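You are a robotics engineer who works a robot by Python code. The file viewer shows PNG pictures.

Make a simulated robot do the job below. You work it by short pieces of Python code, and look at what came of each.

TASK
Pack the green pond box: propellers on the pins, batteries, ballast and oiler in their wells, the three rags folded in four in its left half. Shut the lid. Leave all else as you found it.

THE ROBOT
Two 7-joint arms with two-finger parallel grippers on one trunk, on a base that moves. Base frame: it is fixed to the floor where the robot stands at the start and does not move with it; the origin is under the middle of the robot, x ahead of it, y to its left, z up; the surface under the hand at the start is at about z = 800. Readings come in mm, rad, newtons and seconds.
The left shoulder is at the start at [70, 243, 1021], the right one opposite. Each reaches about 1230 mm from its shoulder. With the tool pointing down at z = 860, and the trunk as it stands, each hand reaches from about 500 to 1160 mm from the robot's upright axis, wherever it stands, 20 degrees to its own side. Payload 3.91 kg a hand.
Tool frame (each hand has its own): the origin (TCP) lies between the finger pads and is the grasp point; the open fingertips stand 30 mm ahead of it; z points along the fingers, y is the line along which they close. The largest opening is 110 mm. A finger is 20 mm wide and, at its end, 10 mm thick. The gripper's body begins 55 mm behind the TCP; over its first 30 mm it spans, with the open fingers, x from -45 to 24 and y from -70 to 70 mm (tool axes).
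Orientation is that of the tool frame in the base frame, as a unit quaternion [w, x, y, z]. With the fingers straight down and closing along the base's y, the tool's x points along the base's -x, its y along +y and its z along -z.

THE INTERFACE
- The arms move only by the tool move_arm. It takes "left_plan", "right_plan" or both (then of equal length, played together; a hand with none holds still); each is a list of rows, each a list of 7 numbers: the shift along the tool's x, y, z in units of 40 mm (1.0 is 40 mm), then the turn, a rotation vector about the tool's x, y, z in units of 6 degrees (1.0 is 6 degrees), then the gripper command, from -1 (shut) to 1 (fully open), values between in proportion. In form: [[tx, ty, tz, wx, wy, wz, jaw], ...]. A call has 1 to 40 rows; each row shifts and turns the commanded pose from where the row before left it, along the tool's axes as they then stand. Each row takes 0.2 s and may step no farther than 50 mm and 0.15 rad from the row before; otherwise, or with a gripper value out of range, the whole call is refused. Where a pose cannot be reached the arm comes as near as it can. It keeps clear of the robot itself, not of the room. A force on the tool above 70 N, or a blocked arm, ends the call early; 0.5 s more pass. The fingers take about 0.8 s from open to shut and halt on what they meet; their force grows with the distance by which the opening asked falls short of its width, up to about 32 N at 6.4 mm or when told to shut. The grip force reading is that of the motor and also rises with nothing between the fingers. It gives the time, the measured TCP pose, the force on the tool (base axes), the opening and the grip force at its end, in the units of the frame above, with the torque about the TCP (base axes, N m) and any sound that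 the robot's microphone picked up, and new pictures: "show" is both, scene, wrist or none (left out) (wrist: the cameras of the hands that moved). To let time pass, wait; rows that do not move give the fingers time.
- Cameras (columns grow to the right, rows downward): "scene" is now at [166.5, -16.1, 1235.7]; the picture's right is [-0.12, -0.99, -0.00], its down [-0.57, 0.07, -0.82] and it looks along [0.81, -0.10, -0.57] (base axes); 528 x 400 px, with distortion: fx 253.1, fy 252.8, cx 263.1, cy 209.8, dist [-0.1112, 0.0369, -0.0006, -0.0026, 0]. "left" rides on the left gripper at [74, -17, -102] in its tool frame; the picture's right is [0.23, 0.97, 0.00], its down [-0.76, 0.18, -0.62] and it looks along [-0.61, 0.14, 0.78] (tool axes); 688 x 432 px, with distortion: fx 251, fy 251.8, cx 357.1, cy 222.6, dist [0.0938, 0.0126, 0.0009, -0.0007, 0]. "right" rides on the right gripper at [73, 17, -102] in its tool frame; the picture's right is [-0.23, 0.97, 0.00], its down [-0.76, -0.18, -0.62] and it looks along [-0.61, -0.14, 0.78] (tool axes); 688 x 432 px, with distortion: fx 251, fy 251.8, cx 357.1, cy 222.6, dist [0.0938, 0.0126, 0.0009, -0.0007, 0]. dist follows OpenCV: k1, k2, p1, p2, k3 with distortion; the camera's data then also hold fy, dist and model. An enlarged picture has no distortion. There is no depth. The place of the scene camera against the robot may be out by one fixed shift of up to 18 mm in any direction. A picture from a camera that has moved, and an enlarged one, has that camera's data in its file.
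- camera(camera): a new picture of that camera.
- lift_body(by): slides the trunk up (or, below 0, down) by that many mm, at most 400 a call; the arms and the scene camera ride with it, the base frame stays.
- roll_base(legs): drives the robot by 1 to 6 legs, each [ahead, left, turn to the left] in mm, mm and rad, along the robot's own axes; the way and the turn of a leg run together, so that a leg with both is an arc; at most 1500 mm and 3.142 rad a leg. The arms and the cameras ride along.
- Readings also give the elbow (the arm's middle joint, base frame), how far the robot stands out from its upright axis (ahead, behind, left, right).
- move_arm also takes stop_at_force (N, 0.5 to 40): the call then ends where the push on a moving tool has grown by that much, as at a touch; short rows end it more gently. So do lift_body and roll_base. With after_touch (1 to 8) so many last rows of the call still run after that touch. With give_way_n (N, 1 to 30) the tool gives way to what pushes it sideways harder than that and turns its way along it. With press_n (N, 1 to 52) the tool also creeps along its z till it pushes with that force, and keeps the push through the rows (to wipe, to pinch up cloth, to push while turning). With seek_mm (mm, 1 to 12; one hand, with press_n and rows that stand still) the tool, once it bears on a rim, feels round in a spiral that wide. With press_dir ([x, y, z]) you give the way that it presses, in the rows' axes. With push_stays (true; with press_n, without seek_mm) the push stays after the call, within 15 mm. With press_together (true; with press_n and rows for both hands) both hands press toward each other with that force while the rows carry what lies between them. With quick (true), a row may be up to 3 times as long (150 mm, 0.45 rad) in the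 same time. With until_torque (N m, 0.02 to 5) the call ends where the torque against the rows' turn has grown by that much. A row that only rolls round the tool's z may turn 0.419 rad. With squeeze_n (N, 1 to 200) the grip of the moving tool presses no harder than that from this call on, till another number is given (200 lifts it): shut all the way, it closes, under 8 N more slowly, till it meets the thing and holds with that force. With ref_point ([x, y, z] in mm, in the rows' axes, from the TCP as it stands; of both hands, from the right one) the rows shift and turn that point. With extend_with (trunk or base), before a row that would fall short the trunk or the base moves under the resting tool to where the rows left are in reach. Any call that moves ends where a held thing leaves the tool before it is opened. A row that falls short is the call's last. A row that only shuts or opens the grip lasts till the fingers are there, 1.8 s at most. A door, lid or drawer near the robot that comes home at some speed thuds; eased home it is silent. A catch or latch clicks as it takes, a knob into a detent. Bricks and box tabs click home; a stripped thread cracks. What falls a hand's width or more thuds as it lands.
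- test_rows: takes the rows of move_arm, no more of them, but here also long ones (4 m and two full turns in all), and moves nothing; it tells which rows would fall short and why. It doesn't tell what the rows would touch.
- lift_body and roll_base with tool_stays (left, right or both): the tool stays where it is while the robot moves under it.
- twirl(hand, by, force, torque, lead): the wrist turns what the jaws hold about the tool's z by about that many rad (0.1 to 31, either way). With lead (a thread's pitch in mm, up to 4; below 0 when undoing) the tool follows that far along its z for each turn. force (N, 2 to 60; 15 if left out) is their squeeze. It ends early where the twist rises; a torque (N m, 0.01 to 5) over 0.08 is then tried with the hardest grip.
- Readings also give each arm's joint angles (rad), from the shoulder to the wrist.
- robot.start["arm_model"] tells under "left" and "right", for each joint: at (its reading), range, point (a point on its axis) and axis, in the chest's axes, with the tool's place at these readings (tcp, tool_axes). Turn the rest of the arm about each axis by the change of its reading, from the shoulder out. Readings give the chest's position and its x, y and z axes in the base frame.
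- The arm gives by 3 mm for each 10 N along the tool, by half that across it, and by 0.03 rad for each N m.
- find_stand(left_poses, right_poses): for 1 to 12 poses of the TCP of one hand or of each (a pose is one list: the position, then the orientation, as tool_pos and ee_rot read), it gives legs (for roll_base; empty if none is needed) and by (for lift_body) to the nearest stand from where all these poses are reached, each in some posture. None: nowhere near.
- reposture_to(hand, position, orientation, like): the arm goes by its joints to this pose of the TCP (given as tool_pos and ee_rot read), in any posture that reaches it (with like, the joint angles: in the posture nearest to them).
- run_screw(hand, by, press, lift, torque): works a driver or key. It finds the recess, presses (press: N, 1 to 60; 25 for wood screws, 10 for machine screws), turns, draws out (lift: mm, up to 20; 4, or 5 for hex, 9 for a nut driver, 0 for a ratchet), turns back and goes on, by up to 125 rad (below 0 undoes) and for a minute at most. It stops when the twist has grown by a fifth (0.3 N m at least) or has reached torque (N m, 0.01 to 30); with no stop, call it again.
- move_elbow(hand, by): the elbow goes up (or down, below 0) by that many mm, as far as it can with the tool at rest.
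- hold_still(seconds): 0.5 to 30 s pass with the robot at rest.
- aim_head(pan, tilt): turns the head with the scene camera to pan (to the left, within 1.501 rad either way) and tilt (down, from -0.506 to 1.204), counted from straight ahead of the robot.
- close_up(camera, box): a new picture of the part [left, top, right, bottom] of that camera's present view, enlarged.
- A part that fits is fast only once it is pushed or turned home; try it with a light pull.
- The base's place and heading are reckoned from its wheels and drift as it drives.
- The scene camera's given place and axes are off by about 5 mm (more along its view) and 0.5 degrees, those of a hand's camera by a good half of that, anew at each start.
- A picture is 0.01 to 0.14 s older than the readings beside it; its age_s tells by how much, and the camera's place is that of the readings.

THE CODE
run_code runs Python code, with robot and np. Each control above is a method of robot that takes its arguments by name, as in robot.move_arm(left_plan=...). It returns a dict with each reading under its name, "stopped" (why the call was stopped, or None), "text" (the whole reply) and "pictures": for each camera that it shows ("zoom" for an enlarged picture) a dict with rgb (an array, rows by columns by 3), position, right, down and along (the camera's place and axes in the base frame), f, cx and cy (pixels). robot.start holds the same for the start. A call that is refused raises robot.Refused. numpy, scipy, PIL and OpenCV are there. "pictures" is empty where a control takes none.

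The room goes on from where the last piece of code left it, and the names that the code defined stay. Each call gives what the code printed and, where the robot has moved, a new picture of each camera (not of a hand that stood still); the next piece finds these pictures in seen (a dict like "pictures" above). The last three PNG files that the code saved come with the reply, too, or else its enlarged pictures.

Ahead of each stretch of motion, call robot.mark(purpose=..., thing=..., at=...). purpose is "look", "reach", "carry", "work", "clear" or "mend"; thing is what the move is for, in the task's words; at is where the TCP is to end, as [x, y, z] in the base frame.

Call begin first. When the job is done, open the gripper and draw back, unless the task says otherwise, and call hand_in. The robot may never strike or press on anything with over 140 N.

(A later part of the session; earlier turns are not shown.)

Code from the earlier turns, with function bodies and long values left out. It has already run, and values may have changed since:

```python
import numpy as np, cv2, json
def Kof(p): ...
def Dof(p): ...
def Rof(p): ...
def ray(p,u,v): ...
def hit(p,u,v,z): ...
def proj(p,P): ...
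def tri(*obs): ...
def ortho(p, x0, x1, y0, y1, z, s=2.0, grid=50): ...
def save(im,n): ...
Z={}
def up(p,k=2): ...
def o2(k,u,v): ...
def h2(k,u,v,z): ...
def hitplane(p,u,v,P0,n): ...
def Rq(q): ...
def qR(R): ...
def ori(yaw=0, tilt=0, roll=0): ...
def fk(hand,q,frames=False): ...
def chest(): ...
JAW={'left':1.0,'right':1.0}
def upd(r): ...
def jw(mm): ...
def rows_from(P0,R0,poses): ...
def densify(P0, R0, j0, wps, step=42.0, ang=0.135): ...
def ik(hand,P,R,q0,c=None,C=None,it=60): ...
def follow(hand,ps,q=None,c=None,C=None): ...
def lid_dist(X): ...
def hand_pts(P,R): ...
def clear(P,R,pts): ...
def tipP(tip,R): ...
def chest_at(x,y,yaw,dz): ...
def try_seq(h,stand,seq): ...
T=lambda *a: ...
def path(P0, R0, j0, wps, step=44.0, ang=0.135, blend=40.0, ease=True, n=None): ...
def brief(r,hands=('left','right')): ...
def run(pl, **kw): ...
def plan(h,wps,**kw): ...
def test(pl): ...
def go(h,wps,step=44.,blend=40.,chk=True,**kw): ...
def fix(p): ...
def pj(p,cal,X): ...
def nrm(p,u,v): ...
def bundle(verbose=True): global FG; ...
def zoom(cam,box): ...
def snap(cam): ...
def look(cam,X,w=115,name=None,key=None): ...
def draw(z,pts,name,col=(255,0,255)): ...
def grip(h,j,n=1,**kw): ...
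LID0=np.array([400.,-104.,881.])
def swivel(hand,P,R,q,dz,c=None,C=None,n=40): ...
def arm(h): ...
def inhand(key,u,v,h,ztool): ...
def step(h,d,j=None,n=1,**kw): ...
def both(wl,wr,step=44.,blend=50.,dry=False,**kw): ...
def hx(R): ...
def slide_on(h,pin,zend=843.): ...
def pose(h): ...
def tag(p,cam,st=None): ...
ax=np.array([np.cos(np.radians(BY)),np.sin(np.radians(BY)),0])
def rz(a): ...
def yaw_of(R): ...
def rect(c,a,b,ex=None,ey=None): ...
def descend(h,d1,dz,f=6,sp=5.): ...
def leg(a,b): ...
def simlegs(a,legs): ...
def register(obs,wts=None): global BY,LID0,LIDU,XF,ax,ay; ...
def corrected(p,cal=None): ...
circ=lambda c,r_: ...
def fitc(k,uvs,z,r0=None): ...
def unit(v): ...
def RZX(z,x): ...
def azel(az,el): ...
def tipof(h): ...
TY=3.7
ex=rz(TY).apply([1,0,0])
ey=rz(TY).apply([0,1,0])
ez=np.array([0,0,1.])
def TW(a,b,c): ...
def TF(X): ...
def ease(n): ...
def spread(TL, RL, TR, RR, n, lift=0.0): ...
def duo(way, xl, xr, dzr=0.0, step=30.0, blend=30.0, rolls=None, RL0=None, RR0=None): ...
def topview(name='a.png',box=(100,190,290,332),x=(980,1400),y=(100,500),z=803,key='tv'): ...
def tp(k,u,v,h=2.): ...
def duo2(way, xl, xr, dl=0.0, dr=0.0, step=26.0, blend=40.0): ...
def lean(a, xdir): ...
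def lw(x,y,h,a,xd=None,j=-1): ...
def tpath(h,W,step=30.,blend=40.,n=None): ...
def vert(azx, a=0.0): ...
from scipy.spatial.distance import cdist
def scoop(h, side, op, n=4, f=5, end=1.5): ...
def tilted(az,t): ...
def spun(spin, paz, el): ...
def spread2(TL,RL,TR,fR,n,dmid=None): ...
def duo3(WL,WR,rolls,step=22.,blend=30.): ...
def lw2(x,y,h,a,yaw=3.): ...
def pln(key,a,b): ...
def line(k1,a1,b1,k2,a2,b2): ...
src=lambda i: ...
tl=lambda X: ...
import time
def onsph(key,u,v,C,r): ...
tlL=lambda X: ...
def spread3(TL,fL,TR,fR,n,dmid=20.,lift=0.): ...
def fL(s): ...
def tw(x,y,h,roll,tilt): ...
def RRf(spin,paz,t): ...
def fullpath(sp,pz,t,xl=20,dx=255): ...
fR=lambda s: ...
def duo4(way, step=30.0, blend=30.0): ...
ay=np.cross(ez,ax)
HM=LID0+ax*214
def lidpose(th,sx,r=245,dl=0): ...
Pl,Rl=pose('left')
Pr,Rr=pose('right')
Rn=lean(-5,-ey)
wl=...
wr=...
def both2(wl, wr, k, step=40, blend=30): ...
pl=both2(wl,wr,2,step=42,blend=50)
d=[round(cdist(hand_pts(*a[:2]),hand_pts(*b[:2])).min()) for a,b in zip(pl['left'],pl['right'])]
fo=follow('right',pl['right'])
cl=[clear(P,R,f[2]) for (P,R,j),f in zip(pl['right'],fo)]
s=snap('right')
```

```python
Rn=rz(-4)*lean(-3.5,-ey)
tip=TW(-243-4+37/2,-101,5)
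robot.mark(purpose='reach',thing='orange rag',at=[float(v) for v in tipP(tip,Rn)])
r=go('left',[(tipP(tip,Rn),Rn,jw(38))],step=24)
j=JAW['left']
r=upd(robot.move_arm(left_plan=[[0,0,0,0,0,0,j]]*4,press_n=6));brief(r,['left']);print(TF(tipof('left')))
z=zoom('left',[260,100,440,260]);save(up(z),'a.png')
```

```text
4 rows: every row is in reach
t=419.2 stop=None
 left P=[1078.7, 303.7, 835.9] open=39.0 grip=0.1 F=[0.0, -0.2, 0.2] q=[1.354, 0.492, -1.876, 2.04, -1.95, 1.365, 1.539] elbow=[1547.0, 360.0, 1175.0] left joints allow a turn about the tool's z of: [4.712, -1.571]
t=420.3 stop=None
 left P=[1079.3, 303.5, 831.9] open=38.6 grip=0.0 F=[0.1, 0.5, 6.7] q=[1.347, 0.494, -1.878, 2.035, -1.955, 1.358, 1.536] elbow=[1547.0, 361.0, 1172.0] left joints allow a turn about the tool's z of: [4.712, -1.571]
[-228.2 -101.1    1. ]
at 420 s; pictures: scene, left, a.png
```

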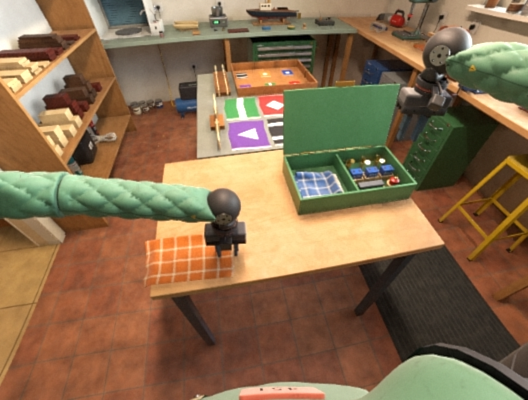

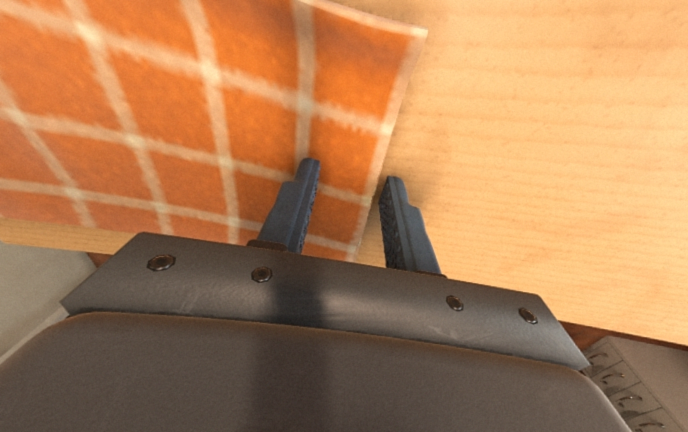

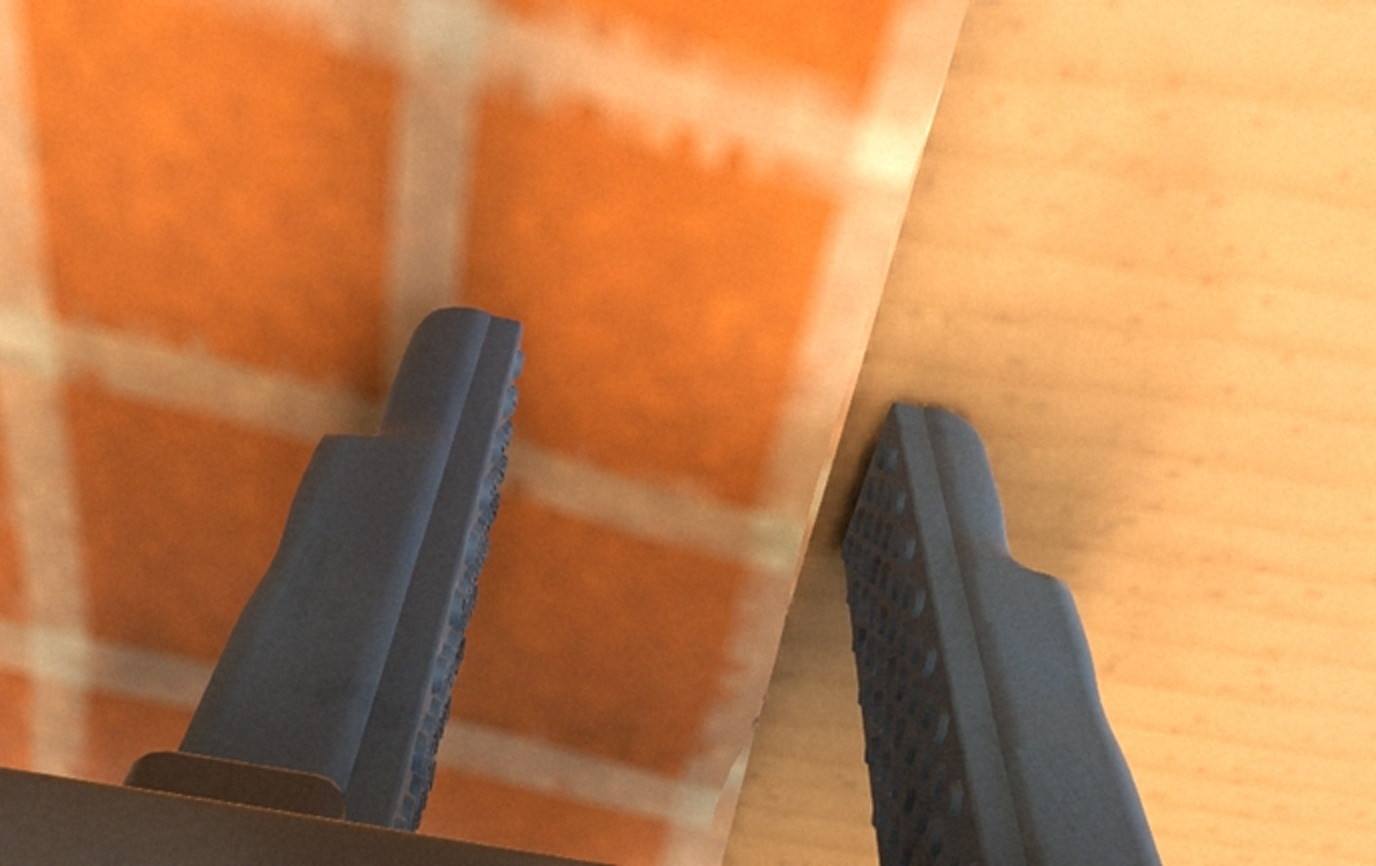

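```python
robot.mark(purpose='work',thing='orange rag',at=[float(v) for v in pose('left')[0]+ex*15])
r=scoop('left',-1,37,n=5,f=6,end=6)
z=zoom('left',[260,100,440,260]);save(up(z),'a.png')
z=look('scene',tipof('left'),w=90,name='b.png',key='f1')
print(TF(tipof('left')))
```

```text
t=421.7 stop=None
 left P=[1093.7, 303.2, 832.4] open=2.7 grip=31.5 F=[-1.8, 0.0, 5.2] q=[1.349, 0.524, -1.878, 2.047, -1.957, 1.354, 1.52] elbow=[1561.0, 368.0, 1174.0] left joints allow a turn about the tool's z of: [4.538, -1.571]
[-213.9 -102.2    1.4]
at 422 s; pictures: scene, left, a.png, b.png
```

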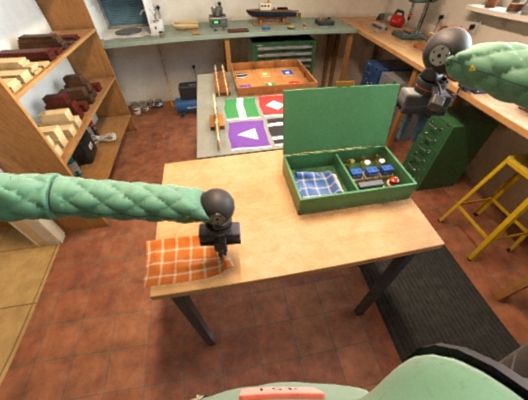

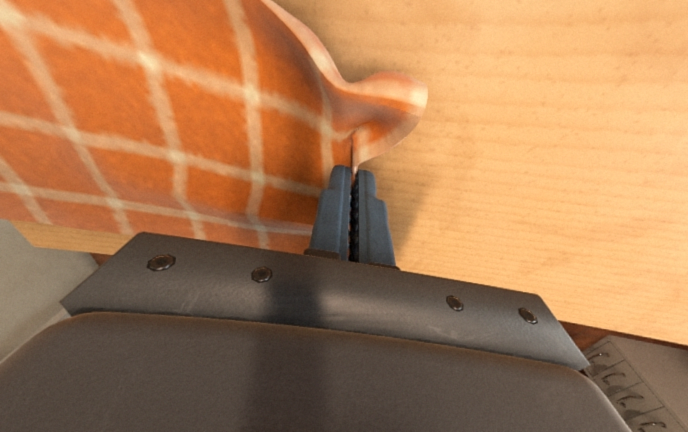

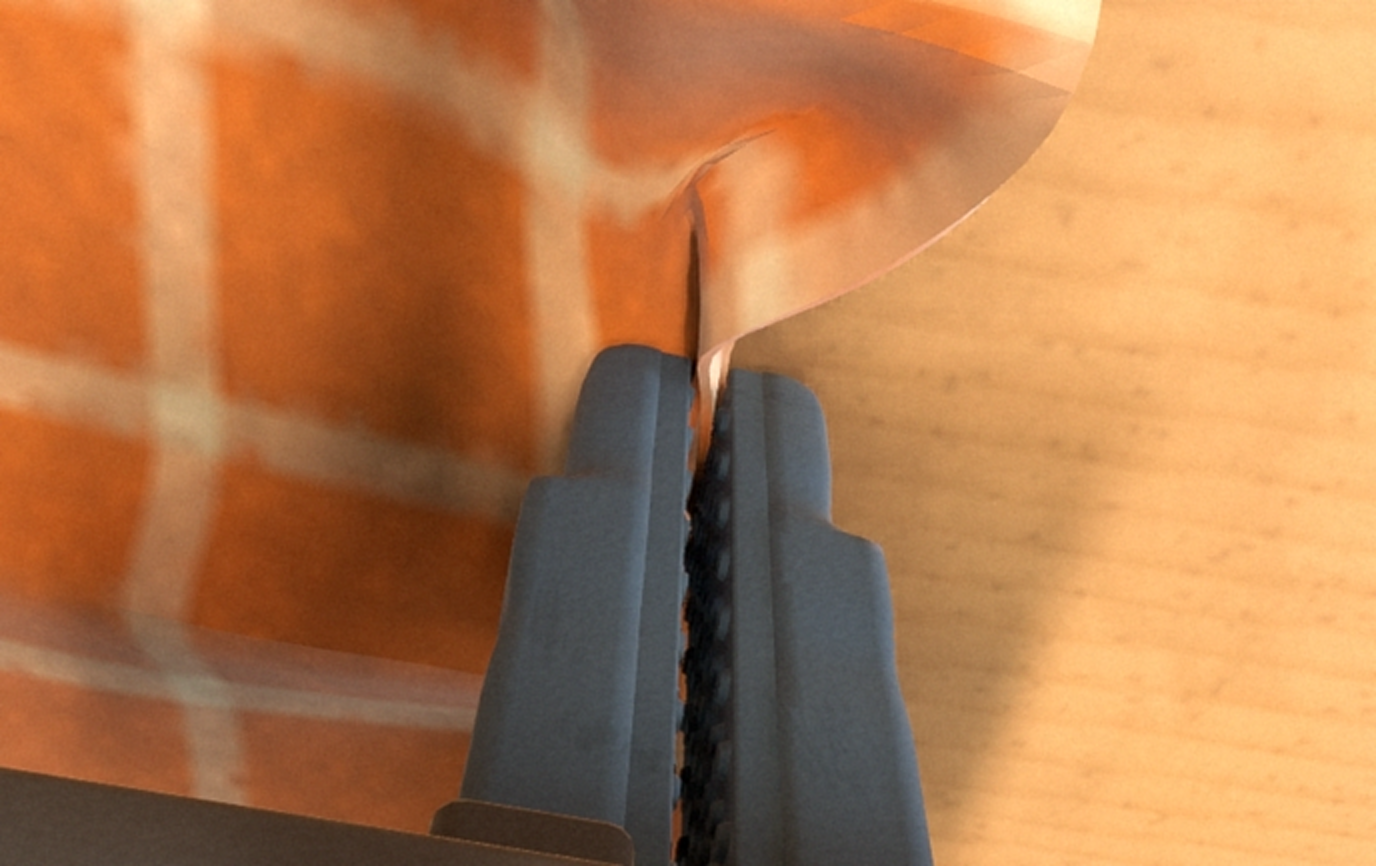

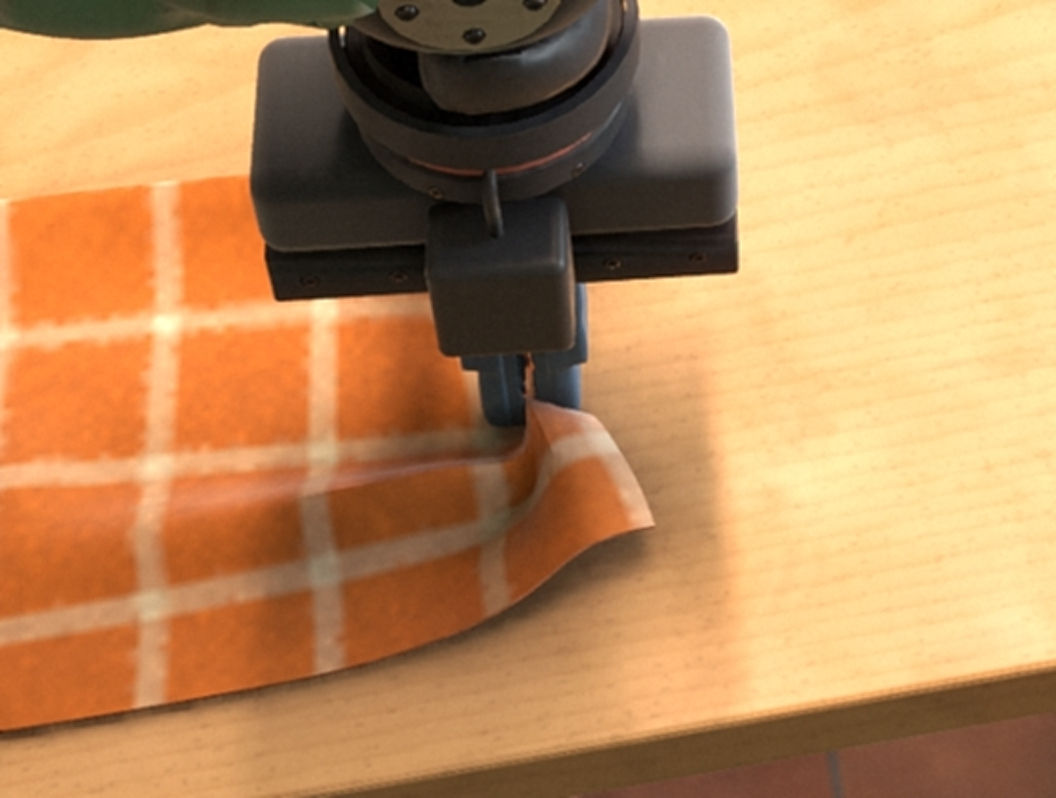

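```python
yf=lambda x:-102-0.063*(x+214)
W=[lw2(x,yf(x),h,a,-4) for x,h,a in[(-202,32,-2),(-170,74,8),(-104,98,22),(-56,66,40),(-16,29,54)]]
ps=tpath('left',W,step=24,blend=30)
print(np.round(follow('left',ps)[-1][0],2))
if test({'left':ps}):
    robot.mark(purpose='work',thing='orange rag',at=[float(v) for v in ps[-1][0]])
    r=run({'left':ps})
z=look('scene',TW(-45,-110,10),w=110,name='a.png',key='f1')
s=snap('left');save(up(s),'b.png');Z['l1']=s
```

```text
[ 1.   1.1 -1.6  2.  -0.9  0.7  0.1]
12 rows: every row is in reach
t=424.7 stop=None
 left P=[1319.1, 304.2, 847.6] open=2.7 grip=32.0 F=[0.1, 0.0, -0.3] q=[1.009, 1.169, -1.566, 1.983, -0.986, 0.707, 0.173] elbow=[1782.0, 651.0, 1161.0] left joints allow a turn about the tool's z of: [3.316, -3.491]
at 425 s; pictures: scene, left, a.png, b.png
```

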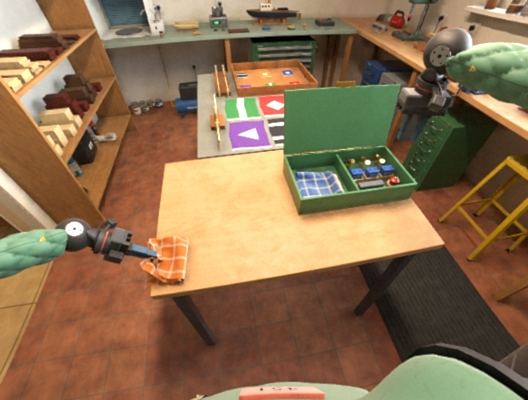

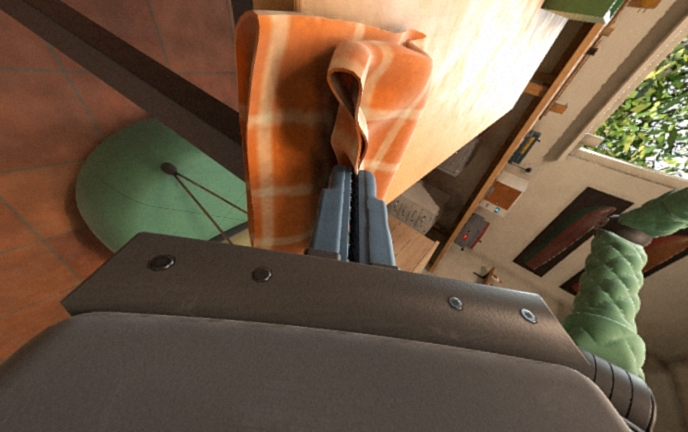

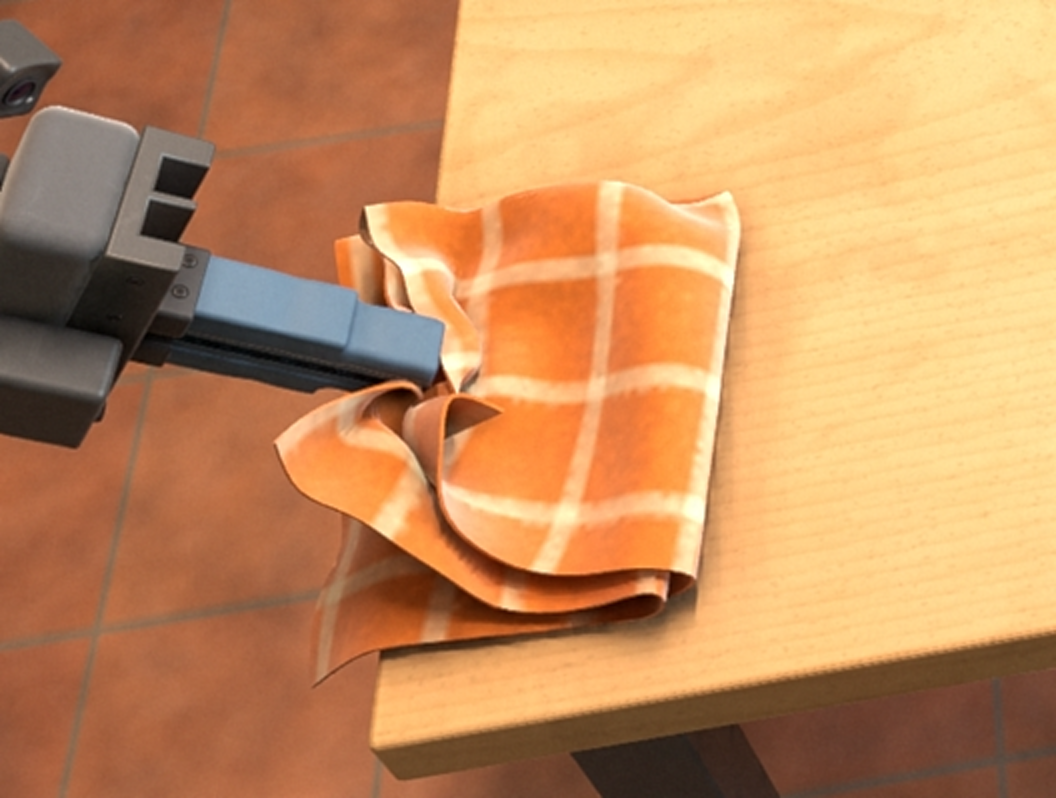

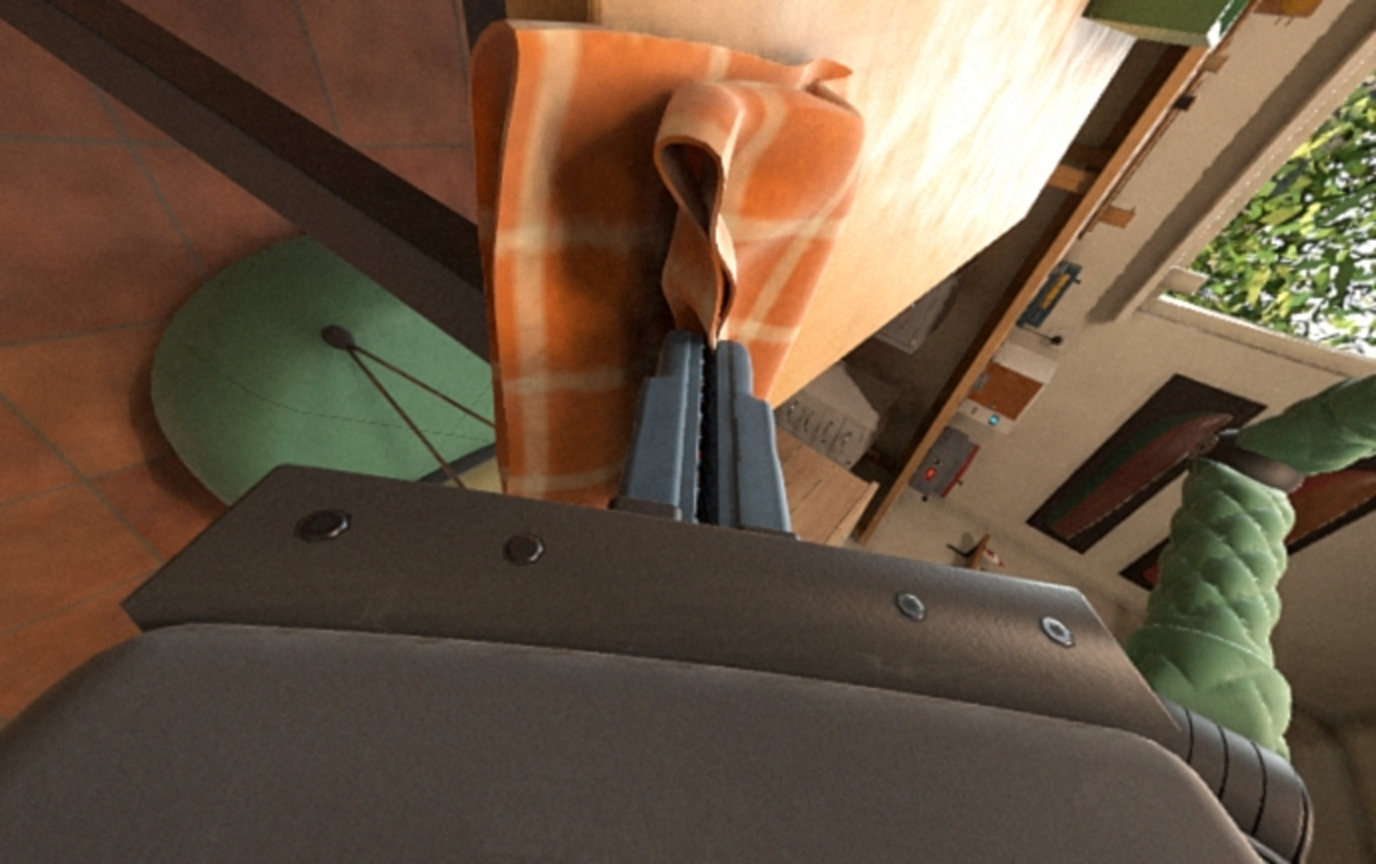

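```python
for n,uv,h in[('89 far',(606,263),9),('89 mid',(598,384),8),('89 near',(570,515),9),('133 mid',(716,385),14),('low s1',(433,640),3),('low corner',(314,686),-12),('top hem near',(545,570),10),('2nd hem',(510,610),6),('44',(487,278),9)]: print(n,np.round(tp('f1',*uv,h),1))
print(np.round(TF(tipof('left')),1))
z=look('scene',TW(-20,-90,15),w=50,name='a.png',key='f2')
z=look('right',TW(-45,-110,10),w=120,name='b.png',key='r2')
```

```text
89 far [ -62.2 -156.9    9. ]
89 mid [ -61.7 -109.5    8. ]
89 near [-55.9 -62.    9. ]
133 mid [-101.7  -98.2   14. ]
low s1 [-15. -30.   3.]
low corner [ 25.5 -29.  -12. ]
top hem near [-49.7 -43.7  10. ]
2nd hem [-38.7 -34.2   6. ]
44 [ -22.3 -158.1    9. ]
[ -14.6 -114.1   28.7]
at 425 s; pictures: a.png, b.png
```

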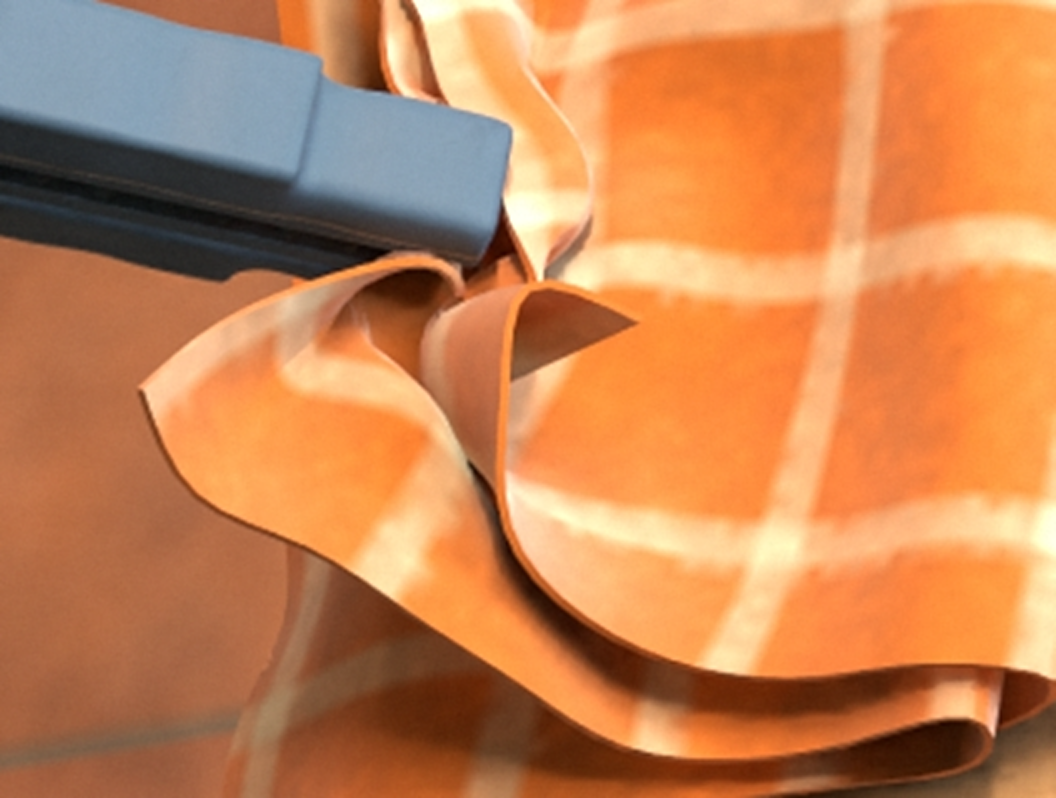

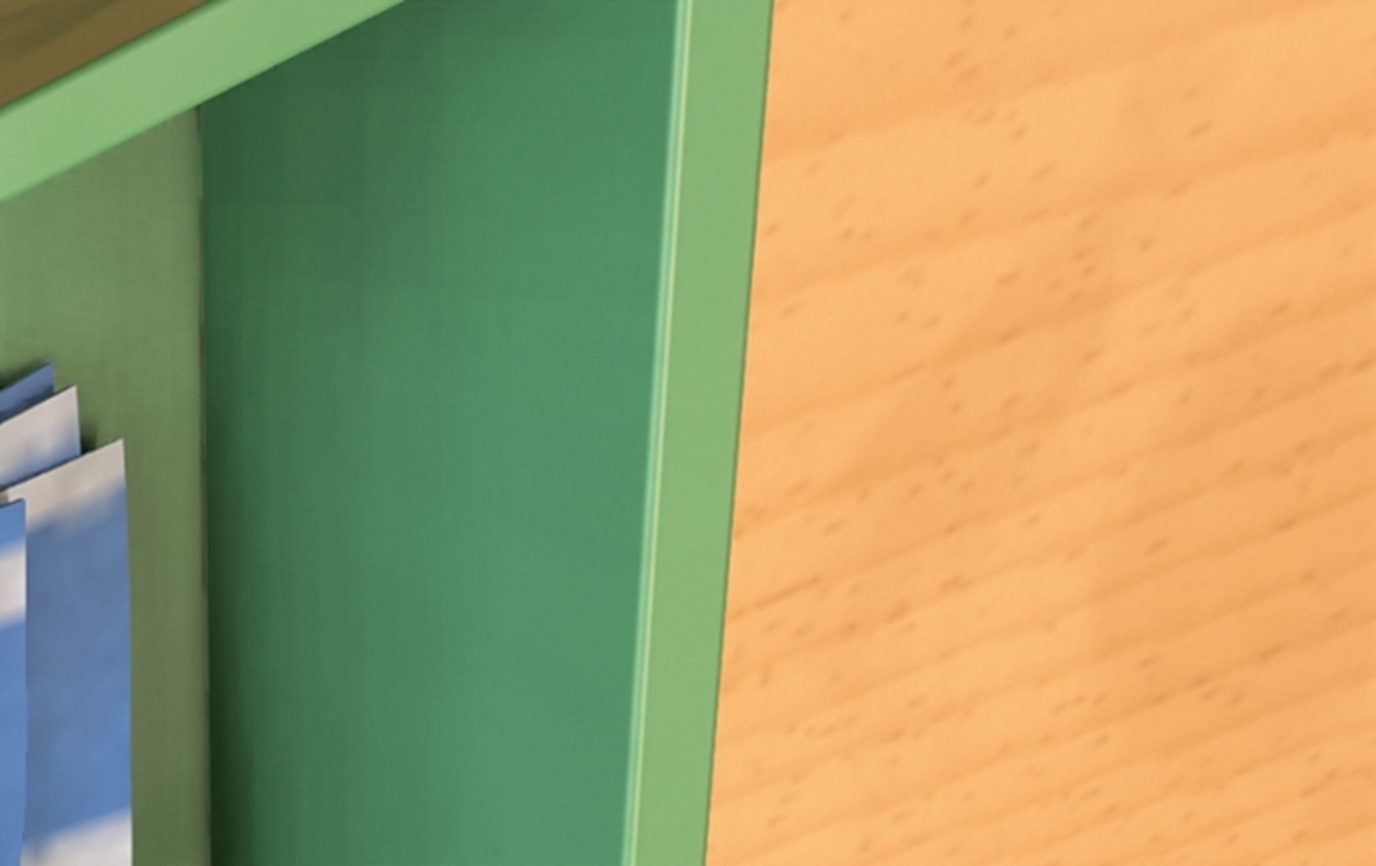

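```python
ps=tpath('left',[lw2(0,-115,15,60,-4)],step=10)
robot.mark(purpose='work',thing='orange rag',at=[float(v) for v in ps[-1][0]])
if test({'left':ps}): r=run({'left':ps})
P,R=pose('left')
R2=rz(-4)*lean(72,-ey)
robot.mark(purpose='clear',thing='orange rag',at=[float(v) for v in tipP(TW(60,-116,30),R2)])
ps=[(P+[0,0,4],R,jw(16)),(P+R.apply([0,0,-8])+[0,0,6],R,jw(22))]
ps+=[(tipP(TW(28,-115,30),rz(-4)*lean(65,-ey)),rz(-4)*lean(65,-ey),jw(24)),(tipP(TW(50,-116,32),rz(-4)*lean(70,-ey)),rz(-4)*lean(70,-ey),jw(28)),(tipP(TW(62,-116,28),R2),R2,jw(32))]
if test({'left':ps}): r=run({'left':ps})
time.sleep(0.8)
z=look('scene',TW(-35,-110,10),w=100,name='a.png',key='f1')
s=snap('left');save(up(s),'b.png');Z['l1']=s
```

```text
4 rows: every row is in reach
t=425.8 stop=None
 left P=[1335.8, 304.1, 831.4] open=2.7 grip=32.2 F=[0.1, 0.1, 0.5] q=[0.899, 1.171, -1.485, 1.911, -0.78, 0.75, -0.066] elbow=[1781.0, 666.0, 1142.0] left joints allow a turn about the tool's z of: [3.142, -3.665]
5 rows: every row is in reach
t=427.5 stop=None
 left P=[1400.3, 306.6, 837.5] open=32.4 grip=0.1 F=[0.1, 0.2, 0.2] q=[0.77, 1.216, -1.363, 1.798, -0.48, 0.935, -0.354] elbow=[1789.0, 700.0, 1137.0] left joints allow a turn about the tool's z of: [3.142, -3.84]
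at 428 s; pictures: scene, left, a.png, b.png
```

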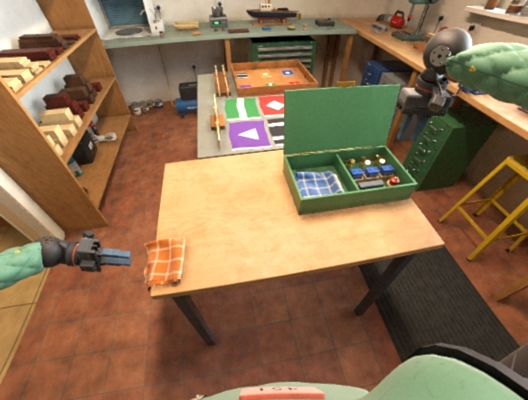

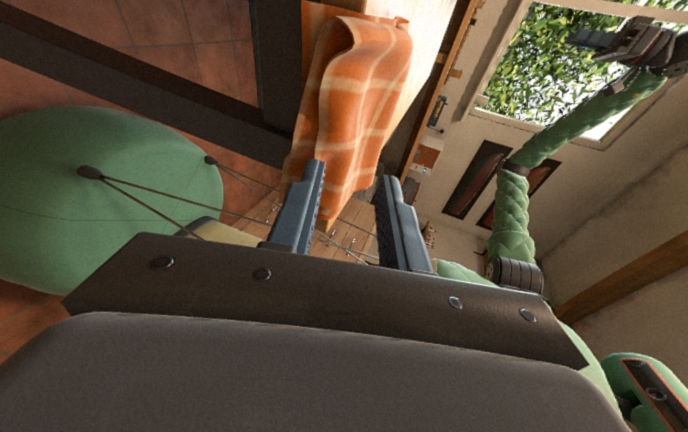

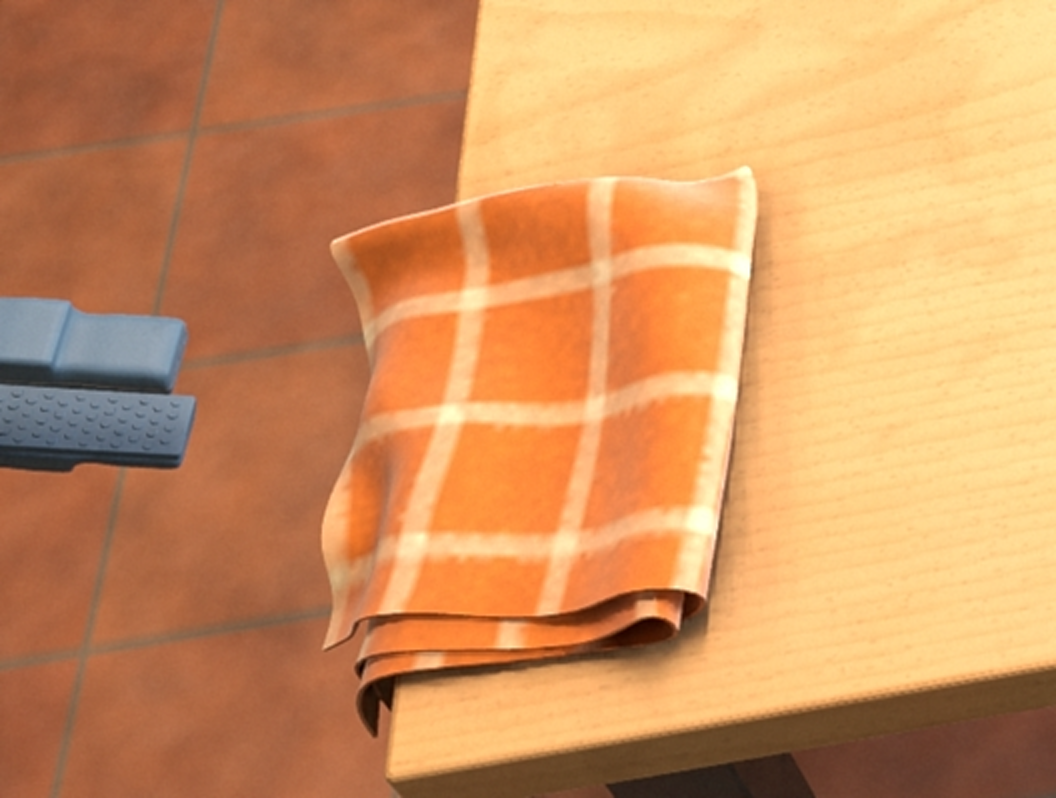

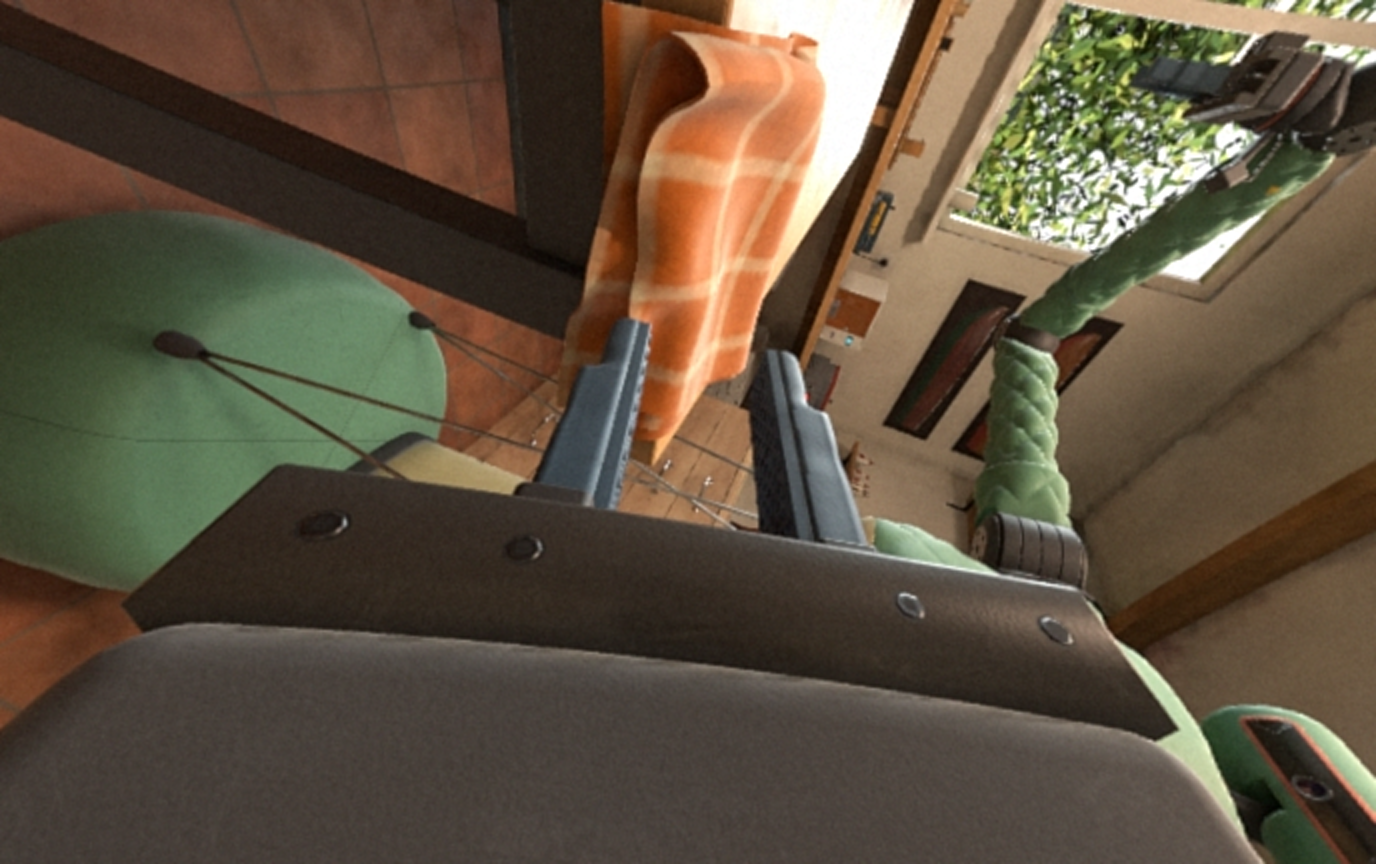

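```python
z=zoom('left',[250,0,440,240]);Z['l2']=z;save(up(z),'a.png')
z=look('scene',TW(5,-45,-5),w=44,name='b.png',key='f2')
z=zoom('left',[270,0,385,75]);Z['l3']=z;save(up(z),'c.png')
for n,uv,h in[('89 far',(602,268),9),('89 mid',(596,408),8),('89 near',(565,545),9),('133 mid',(730,388),14),('44 mid',(452,412),8),('fold near',(705,600),8),('foldfar',(752,168),14)]: print(n,np.round(tp('f1',*uv,h),1))
```

```text
89 far [ -49.2 -151.3    9. ]
89 mid [ -50.2 -101.7    8. ]
89 near [-44.6 -57.1   9. ]
133 mid [-91.1 -97.5  14. ]
44 mid [  -7.9 -108.1    8. ]
fold near [-84.6 -33.1   8. ]
foldfar [ -95.5 -177.5   14. ]
at 428 s; pictures: a.png, b.png, c.png
```

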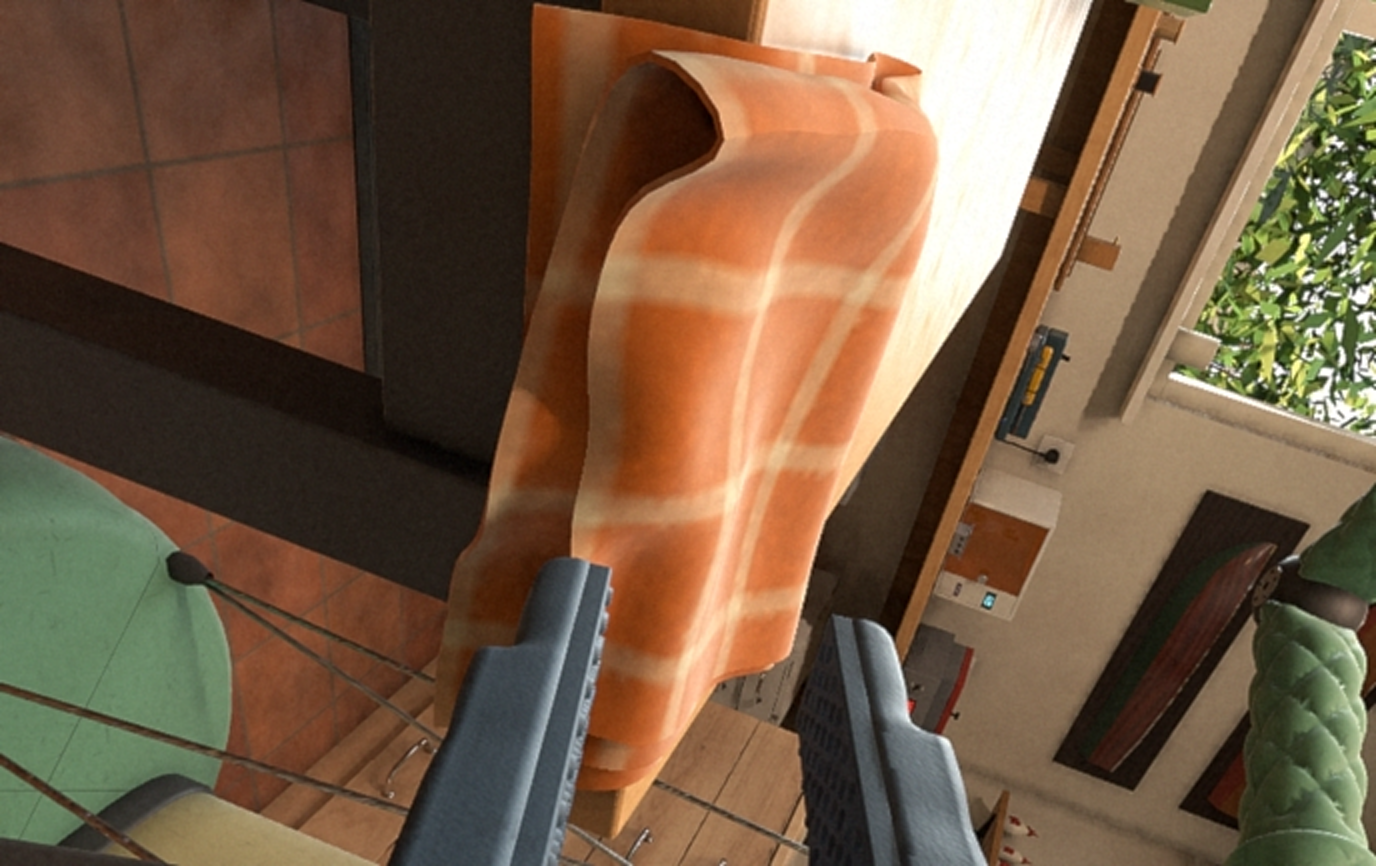

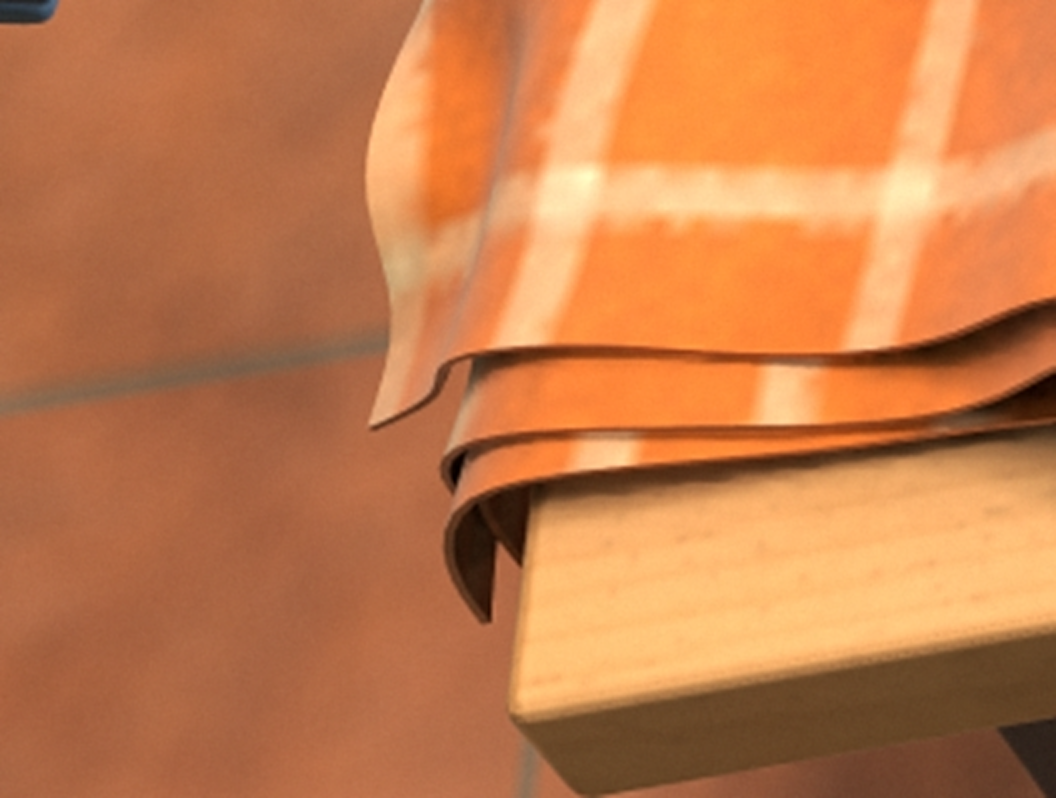

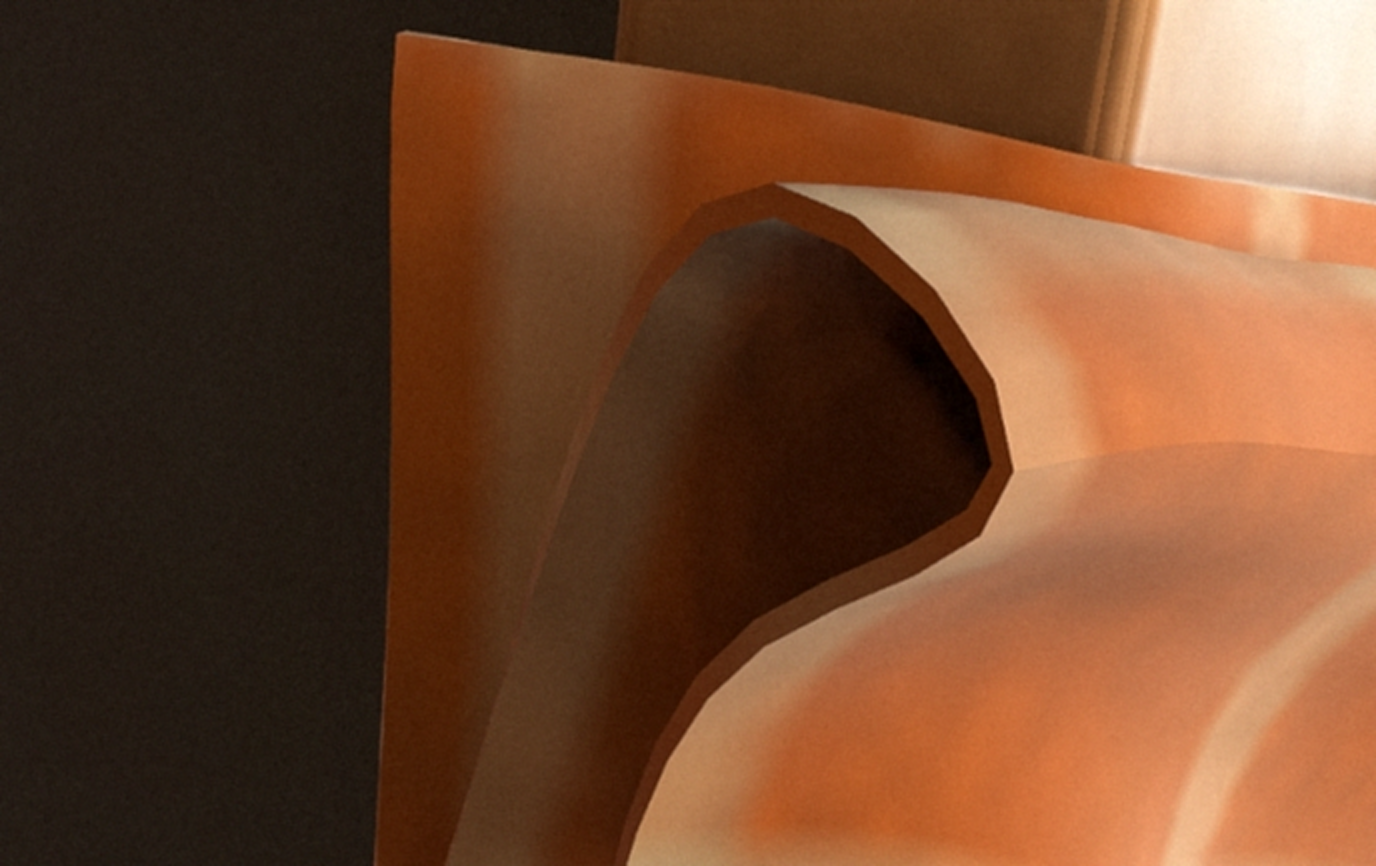

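```python
px=lambda k,u,v,x=0: np.round(TF(hitplane(*o2(k,u,v),TW(x,0,0),ex)),1)
print('top edge',px('l3',1120,80),'bottom edge',px('l3',618,30),'corner',px('l2',612,835),px('l2',575,828))
print('scene corner',px('f2',512,715),px('f2',583,796))
for x in(3,8,14): print(x,'hem3 far',px('l3',397,35,x),'hem mid',px('l2',522,350,x),'hem2',px('l2',488,500,x),px('l2',445,610,x),px('l2',436,722,x))
print('apron',[px('l2',372,30,x) for x in(-30,-45)])
for a,b,n in[((331,245),(652,52),'top far'),((366,337),(603,275),'top s3'),((358,437),(573,522),'top s2')]:
    X,e=T(('f1',*a),('l2',*b));print(n,np.round(TF(X),1),e)
for n,uv,h in[('top89',(875,345),8),('2nd89',(787,420),6),('3rd s1',(603,465),4)]: print(n,np.round(tp('f2',*uv,h),1))
py=lambda k,u,v,y: np.round(TF(hitplane(*o2(k,u,v),TW(0,y,0),ey)),1)
print('3rd corner',py('f2',487,622,-34),'bottom',py('f2',520,565,-43),'top corner',py('f2',370,428,-46))
```

```text
top edge [   0.  -189.4   -2.5] bottom edge [   0.  -185.5  -29.2] corner [-0.  -2.4 -2.7] [  0.    0.7 -14.1]
scene corner [-0.   1.7  2.9] [  0.    1.8 -22.6]
3 hem3 far [   3.  -182.9  -39.9] hem mid [   3.  -127.9  -38.4] hem2 [  3.  -92.7 -44.6] [  3.  -59.  -55.2] [  3.  -21.3 -57.7]
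8 hem3 far [   8.  -183.4  -37.4] hem mid [   8.  -129.9  -35.9] hem2 [  8.  -95.7 -41.9] [  8.  -62.8 -52.2] [  8.  -26.1 -54.6]
14 hem3 far [  14.  -184.   -34.3] hem mid [  14.  -132.2  -32.8] hem2 [ 14.  -99.2 -38.7] [ 14.  -67.4 -48.7] [ 14.  -31.9 -51. ]
apron [array([ -30. , -167.7,  -93. ]), array([ -45. , -165.4, -103.2])]
top far [  40.9 -185.3   -3.6] [0.3, 0.3]
top s3 [  29.1 -153.8  -11.9] [0.3, 0.3]
top s2 [  28.4 -113.3  -10.9] [3.5, 3.5]
top89 [-41.6 -36.9   8. ]
2nd89 [-30.8 -29.7   6. ]
3rd s1 [ -7.9 -28.8   4. ]
3rd corner [ 23.  -34.  -43.6] bottom [ 20.9 -43.  -47. ] top corner [ 27.  -46.   -8.8]
at 428 s; pictures: none, as the robot has not moved
```

```python
def low(x,z,a,op,y=-108,yaw=0.):
    # pose by the lower finger's pad edge (table x,z), lean a, opening op
    R=rz(yaw)*lean(a,-ey);up_=ex*-np.cos(np.radians(a))+ez*np.sin(np.radians(a))
    return (TW(x,y,z)+up_*op/2,R,jw(op))
W=[low(58,-30,95,48),low(36,-64,116,58),low(20,-66,122,60)]
ps=tpath('left',W,step=24,blend=15)
f=follow('left',ps);print(np.round(f[-1][0],2),max(a[1] for a in f),np.round(f[-1][2][3:]))
print(min(TF(p)[0] for q in ps for p in hand_pts(*q[:2])))
if test({'left':ps}):
    robot.mark(purpose='reach',thing='orange rag',at=[float(v) for v in tipP(*low(7,-4,100,8)[:2])])
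    r=run({'left':ps})
z=look('left',TW(8,-115,-25),w=260,name='a.png',key='l4')
z=look('scene',TW(0,-100,-10),w=80,name='b.png',key='f1')
```

```text
[ 0.4  0.9 -1.2  1.4  0.1  1.5 -0.8] 8.603780272621952e-05 [[1689.  681.  957.]
 [1661.  565.  845.]
 [1531.  324.  644.]
 [1484.  321.  673.]]
70.88731760396797
8 rows: every row is in reach
t=430.2 stop=None
 left P=[1370.3, 315.8, 744.8] open=58.5 grip=0.0 F=[0.5, 0.6, -0.4] q=[0.44, 0.888, -1.213, 1.396, 0.152, 1.522, -0.841] elbow=[1694.0, 683.9, 964.0] left joints allow a turn about the tool's z of: [2.967, -4.363]
at 430 s; pictures: scene, left, a.png, b.png
```

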